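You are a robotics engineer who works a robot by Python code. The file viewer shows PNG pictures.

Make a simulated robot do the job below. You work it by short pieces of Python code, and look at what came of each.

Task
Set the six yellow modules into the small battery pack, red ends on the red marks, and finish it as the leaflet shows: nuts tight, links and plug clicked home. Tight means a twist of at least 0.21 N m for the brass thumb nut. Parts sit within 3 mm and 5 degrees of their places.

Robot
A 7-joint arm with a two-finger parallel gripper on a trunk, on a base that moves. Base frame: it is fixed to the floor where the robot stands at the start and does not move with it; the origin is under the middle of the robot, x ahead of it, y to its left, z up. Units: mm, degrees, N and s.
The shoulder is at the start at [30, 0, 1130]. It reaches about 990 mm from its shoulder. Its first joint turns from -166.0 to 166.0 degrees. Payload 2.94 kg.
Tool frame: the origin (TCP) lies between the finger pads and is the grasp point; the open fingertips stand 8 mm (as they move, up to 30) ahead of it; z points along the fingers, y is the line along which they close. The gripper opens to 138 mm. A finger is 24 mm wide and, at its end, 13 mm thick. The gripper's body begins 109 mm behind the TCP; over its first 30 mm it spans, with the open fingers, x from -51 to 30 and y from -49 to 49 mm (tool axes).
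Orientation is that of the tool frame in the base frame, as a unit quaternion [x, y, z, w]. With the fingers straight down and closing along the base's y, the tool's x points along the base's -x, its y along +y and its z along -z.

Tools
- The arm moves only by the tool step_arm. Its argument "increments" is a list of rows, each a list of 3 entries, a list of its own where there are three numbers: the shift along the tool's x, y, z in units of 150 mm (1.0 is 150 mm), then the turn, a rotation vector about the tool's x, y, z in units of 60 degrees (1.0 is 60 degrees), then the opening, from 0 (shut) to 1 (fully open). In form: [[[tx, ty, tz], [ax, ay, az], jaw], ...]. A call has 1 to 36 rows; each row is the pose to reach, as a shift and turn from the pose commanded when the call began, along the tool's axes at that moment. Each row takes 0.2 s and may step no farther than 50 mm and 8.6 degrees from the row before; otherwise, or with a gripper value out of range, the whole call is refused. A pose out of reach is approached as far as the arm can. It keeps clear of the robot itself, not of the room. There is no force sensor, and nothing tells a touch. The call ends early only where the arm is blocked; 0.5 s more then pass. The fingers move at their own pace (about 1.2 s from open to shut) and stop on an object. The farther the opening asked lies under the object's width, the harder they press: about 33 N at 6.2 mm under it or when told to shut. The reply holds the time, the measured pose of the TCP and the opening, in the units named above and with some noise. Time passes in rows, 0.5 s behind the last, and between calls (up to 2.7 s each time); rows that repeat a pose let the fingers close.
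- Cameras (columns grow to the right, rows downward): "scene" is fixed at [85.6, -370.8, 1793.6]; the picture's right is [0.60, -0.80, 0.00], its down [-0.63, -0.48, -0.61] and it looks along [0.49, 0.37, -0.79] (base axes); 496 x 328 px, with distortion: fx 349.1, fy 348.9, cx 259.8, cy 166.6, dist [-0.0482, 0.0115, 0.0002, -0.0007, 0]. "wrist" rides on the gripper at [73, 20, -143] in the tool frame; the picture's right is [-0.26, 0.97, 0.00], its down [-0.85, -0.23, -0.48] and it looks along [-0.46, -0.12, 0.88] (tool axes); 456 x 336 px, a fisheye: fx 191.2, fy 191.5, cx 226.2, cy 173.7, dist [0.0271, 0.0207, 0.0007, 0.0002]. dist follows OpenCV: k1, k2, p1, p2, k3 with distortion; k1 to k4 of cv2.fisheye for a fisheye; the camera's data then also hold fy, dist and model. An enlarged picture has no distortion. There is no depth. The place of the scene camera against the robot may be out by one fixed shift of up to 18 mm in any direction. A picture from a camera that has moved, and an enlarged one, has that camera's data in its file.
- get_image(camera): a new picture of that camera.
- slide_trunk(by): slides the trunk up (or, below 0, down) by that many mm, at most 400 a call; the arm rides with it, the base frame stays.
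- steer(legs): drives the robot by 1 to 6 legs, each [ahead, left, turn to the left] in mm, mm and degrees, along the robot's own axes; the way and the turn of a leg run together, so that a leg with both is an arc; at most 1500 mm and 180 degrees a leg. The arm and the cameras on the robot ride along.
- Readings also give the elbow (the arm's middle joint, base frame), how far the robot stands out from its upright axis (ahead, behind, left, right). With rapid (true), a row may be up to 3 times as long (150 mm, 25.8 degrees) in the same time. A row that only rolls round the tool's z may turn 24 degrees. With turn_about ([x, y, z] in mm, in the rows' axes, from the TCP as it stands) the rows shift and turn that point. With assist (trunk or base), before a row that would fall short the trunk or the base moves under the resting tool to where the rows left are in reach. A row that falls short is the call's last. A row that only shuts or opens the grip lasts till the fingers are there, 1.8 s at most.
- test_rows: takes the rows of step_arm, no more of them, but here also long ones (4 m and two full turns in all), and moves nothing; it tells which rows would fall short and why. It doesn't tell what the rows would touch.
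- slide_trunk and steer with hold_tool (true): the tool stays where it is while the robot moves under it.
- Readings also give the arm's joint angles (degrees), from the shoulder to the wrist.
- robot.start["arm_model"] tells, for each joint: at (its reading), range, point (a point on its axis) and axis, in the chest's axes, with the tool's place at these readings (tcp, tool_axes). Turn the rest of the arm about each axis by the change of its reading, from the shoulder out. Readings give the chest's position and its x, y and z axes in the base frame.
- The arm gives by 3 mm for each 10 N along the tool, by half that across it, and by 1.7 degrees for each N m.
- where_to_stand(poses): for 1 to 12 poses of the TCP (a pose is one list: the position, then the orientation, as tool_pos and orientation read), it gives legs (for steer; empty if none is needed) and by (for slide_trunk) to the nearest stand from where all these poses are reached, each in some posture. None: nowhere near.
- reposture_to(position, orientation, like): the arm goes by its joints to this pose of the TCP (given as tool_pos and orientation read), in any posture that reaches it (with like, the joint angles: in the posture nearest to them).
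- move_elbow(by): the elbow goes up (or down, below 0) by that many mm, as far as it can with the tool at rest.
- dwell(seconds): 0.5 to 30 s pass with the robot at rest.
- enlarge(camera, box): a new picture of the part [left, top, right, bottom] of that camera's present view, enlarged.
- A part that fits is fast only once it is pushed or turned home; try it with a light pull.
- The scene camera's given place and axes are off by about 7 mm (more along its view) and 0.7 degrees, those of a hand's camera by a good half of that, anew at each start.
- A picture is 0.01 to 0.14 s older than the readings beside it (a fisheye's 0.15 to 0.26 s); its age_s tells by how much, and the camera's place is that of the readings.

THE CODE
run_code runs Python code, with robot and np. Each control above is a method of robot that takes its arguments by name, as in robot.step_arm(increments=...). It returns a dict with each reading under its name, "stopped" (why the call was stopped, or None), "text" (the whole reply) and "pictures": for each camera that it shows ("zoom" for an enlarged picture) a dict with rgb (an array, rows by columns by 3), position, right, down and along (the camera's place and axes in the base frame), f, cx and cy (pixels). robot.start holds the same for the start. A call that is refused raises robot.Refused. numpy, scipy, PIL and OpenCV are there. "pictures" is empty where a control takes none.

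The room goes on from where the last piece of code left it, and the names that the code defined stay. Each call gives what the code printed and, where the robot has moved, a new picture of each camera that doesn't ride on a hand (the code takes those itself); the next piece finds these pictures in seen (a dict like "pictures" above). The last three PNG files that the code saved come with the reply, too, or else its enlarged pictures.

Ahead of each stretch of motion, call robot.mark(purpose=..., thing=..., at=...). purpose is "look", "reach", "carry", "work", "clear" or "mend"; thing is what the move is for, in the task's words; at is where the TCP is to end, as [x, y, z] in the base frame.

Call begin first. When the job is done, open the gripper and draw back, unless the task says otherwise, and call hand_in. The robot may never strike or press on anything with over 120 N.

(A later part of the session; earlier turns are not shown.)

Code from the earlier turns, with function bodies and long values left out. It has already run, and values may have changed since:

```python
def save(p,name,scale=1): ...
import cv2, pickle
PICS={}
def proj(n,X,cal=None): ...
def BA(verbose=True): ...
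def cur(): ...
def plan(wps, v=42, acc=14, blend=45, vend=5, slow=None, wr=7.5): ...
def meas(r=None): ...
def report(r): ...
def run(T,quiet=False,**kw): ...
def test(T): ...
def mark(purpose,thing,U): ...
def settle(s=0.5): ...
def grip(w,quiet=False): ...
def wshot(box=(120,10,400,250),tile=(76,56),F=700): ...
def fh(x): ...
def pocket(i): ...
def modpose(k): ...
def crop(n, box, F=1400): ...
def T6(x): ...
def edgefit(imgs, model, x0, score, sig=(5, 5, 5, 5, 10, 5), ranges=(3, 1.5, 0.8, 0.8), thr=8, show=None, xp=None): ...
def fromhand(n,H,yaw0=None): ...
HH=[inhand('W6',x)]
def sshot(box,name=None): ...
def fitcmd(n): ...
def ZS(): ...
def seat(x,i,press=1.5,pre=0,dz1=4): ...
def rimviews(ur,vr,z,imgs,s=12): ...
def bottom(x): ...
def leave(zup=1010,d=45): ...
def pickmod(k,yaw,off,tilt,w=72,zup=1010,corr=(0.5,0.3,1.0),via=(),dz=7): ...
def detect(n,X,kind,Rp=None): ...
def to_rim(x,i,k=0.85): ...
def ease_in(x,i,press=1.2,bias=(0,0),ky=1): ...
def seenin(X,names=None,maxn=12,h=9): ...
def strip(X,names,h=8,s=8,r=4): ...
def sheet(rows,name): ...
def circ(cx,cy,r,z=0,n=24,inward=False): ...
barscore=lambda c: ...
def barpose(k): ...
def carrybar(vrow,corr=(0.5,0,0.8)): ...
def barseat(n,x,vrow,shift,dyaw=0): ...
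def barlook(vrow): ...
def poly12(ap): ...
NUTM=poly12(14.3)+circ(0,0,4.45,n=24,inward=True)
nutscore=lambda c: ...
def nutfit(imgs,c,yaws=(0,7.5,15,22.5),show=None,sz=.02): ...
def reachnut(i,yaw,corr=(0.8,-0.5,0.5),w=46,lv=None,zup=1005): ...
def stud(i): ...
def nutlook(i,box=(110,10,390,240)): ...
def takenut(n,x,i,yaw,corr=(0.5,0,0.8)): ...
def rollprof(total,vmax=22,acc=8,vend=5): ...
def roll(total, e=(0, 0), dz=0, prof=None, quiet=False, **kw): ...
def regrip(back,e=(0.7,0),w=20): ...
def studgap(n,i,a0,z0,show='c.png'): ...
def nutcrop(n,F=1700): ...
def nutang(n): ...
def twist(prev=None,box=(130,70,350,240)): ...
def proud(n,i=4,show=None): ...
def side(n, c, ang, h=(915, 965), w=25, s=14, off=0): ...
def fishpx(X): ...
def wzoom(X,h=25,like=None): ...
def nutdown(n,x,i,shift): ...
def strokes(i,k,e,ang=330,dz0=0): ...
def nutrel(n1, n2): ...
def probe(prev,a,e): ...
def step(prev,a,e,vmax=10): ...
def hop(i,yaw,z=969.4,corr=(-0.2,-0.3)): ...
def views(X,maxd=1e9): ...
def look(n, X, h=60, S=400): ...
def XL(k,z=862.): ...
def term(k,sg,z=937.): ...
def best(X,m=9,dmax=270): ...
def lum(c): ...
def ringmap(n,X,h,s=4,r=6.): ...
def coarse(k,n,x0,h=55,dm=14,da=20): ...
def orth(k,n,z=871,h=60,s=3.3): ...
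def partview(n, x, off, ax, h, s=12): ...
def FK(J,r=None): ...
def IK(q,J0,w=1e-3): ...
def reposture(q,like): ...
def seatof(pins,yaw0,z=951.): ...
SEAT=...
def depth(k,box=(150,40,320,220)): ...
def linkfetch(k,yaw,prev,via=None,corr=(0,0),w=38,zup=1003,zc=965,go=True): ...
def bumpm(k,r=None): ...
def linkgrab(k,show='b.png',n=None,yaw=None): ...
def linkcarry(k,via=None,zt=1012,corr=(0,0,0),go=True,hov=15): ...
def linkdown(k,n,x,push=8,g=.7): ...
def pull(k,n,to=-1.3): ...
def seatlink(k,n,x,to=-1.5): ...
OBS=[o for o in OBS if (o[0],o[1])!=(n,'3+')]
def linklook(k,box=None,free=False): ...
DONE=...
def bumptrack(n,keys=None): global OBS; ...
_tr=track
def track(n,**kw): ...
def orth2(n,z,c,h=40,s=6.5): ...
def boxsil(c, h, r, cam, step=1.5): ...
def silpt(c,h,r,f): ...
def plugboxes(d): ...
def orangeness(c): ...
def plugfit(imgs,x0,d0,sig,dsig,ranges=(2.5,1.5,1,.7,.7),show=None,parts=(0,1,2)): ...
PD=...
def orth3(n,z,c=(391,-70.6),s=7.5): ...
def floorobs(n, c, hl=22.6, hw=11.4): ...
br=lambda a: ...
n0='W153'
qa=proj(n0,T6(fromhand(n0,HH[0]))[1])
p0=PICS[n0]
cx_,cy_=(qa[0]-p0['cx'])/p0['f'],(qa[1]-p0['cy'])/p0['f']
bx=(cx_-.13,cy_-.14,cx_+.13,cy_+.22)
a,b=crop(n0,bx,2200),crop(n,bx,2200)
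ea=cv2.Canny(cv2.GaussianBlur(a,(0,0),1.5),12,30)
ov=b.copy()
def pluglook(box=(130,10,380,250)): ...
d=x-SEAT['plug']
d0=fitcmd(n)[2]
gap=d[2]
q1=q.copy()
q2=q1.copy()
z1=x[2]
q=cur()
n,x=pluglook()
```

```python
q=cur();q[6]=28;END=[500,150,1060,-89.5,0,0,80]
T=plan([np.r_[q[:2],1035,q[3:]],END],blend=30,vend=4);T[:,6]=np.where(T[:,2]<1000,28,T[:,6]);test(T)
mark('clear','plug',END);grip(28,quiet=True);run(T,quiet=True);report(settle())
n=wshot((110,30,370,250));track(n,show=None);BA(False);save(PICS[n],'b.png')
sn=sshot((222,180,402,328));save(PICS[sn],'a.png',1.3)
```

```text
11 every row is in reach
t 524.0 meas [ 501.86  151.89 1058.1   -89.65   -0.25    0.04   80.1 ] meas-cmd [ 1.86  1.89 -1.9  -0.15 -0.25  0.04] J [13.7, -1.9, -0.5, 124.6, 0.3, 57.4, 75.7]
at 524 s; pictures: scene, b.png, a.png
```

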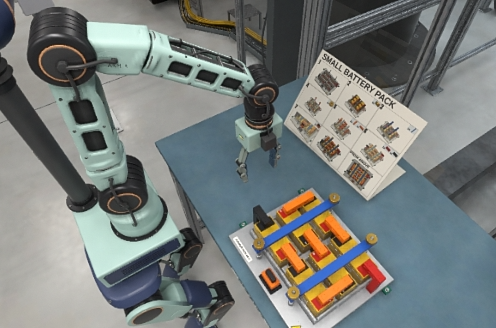

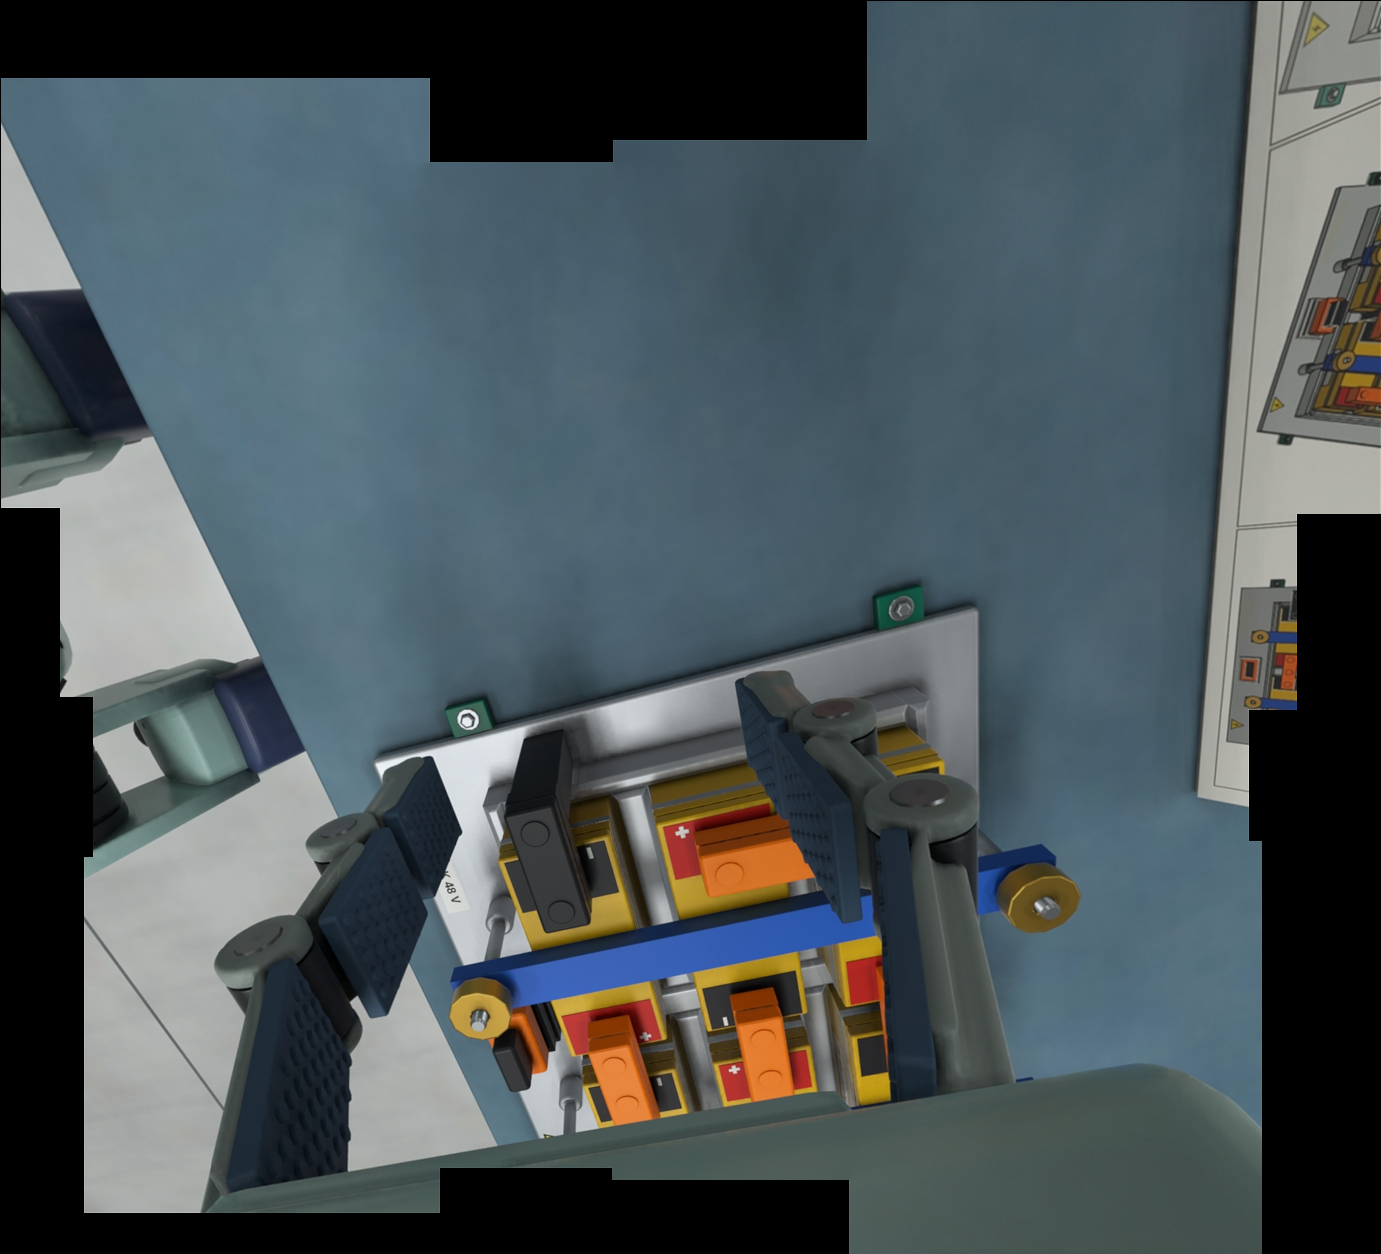

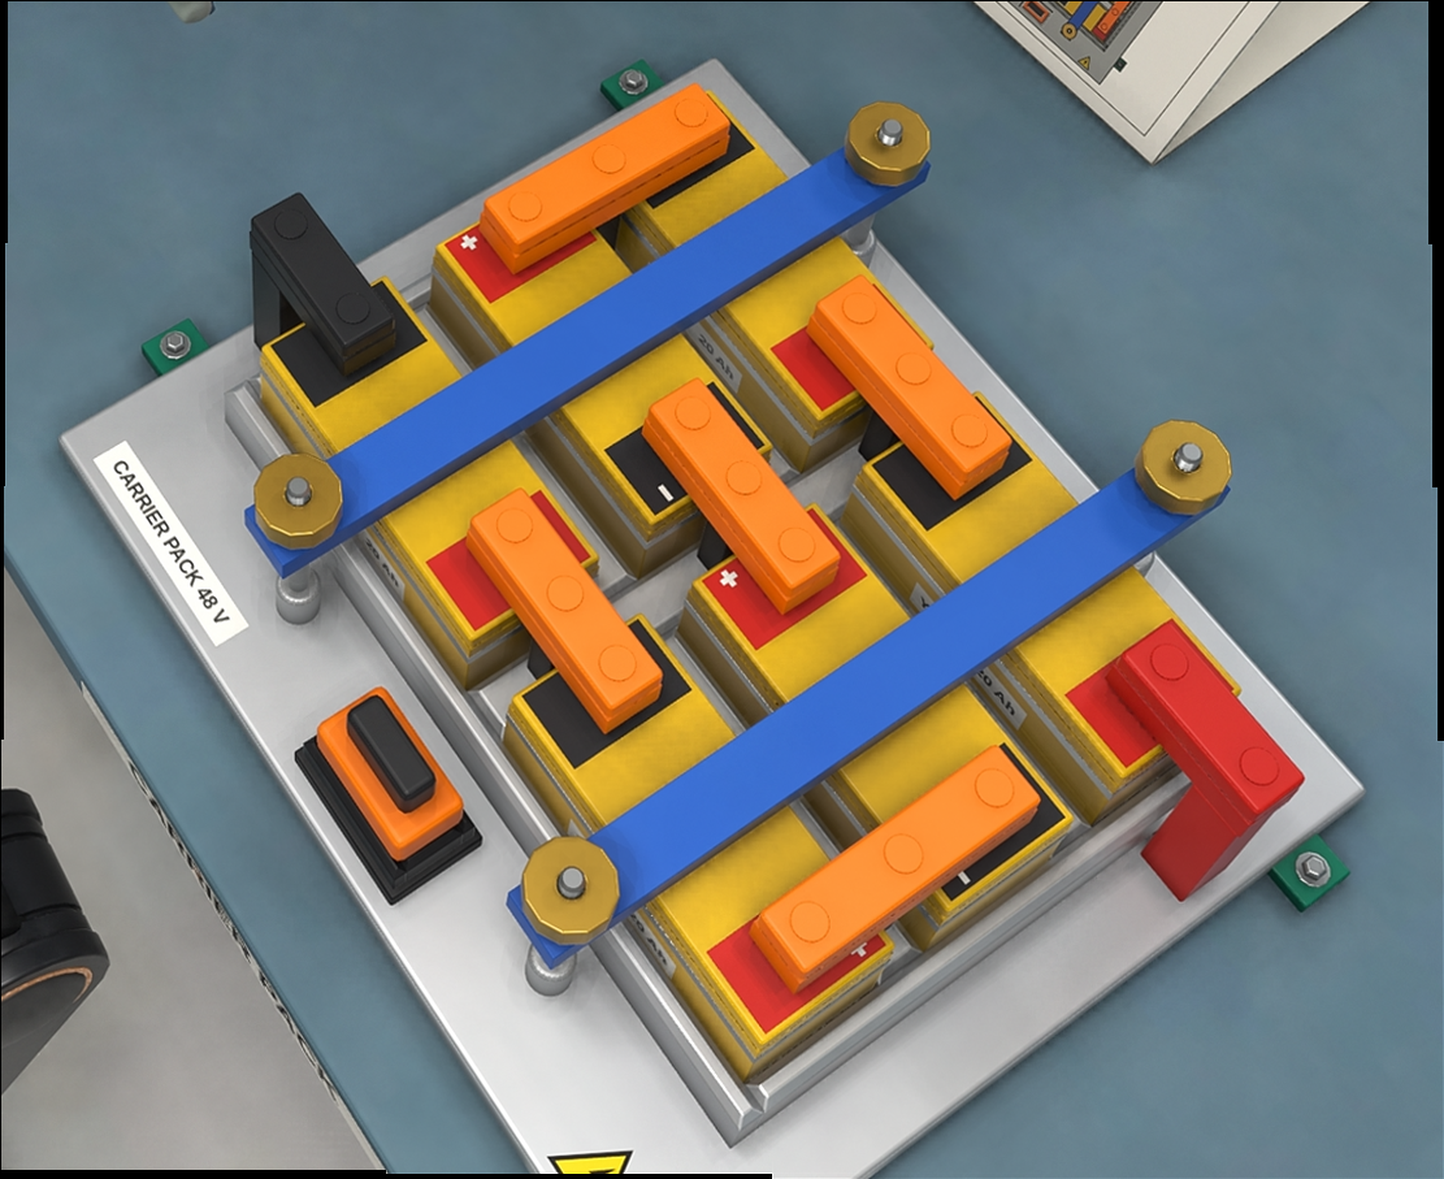

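```python
_tr(sn,show=None);BA(False)
ALL=dict(DONE);ALL['red']=SEAT['red'];ALL['blk']=SEAT['blk']
for k_,x0 in ALL.items():
    xx,c,e=edgefit([sn],bumpm(k_),x0,lum,sig=(.2,.2,4,2,2,.01),ranges=(2,1.2,.8,.6),thr=1.5);print(k_,(xx-np.array(x0)).round(2),c,round(e,2))
print('black link, wrist',(edgefit([n],bumpm('blk'),SEAT['blk'],lum,sig=(.2,.2,4,2,2,.01),ranges=(2,1.2,.8,.6),thr=1.5)[0]-SEAT['blk']).round(2))
xx,_,c,e=plugfit([sn],SEAT['plug']+[-.5,0,-.5,0,0,0],PD,(.3,.3,4,2,2,2),.001,ranges=(2,1.2,.8));print('plug',(xx-SEAT['plug']).round(2),c,e)
for k_ in '123456': print(k_,(modpose(k_)[0][:2]-pocket(int(k_))[:2]).round(2))
print('nuts',[round(float(edgefit([sn],NUTM,np.r_[stud(i)[:2],953,0,0,0],nutscore,sig=(.2,.2,4,30,.01,.01),ranges=(2,1.2,.8,.8),thr=5)[0][2]),1) for i in (1,2,3,4)])
```

```text
L4 [ 0.03  0.01  0.2   0.09  0.29 -0.  ] [86] 0.26
L1 [ 0.07  0.01  0.18 -0.08 -0.11 -0.  ] [95] 0.27
L3 [ 0.03  0.03  0.07 -0.08 -0.07 -0.  ] [95] 0.27
L2 [ 0.08 -0.07 -0.02  0.07  0.04 -0.  ] [90] 0.27
L5 [ 0.1  -0.07  0.06  0.09  0.02 -0.  ] [96] 0.29
red [ 0.08 -0.1   0.06 -0.46 -0.58 -0.  ] [64] 0.32
blk [ 0.18 -0.08  0.2  -0.19 -0.43 -0.  ] [62] 0.36
black link, wrist [ 0.07 -0.15  0.09 -0.15  0.18  0.  ]
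plug [-1.11 -0.21 -0.46  0.31  0.33 -0.81] [184] 0.34
1 [-0.53  0.6 ]
2 [0.64 0.55]
3 [-0.42 -0.39]
4 [-0.37  0.34]
5 [-0.53 -0.58]
6 [0.66 0.56]
nuts [952.9, 952.8, 952.9, 952.9]
at 524 s; pictures: none, as the robot has not moved
```

Request:
hand_in()

```text
Handed in.
```

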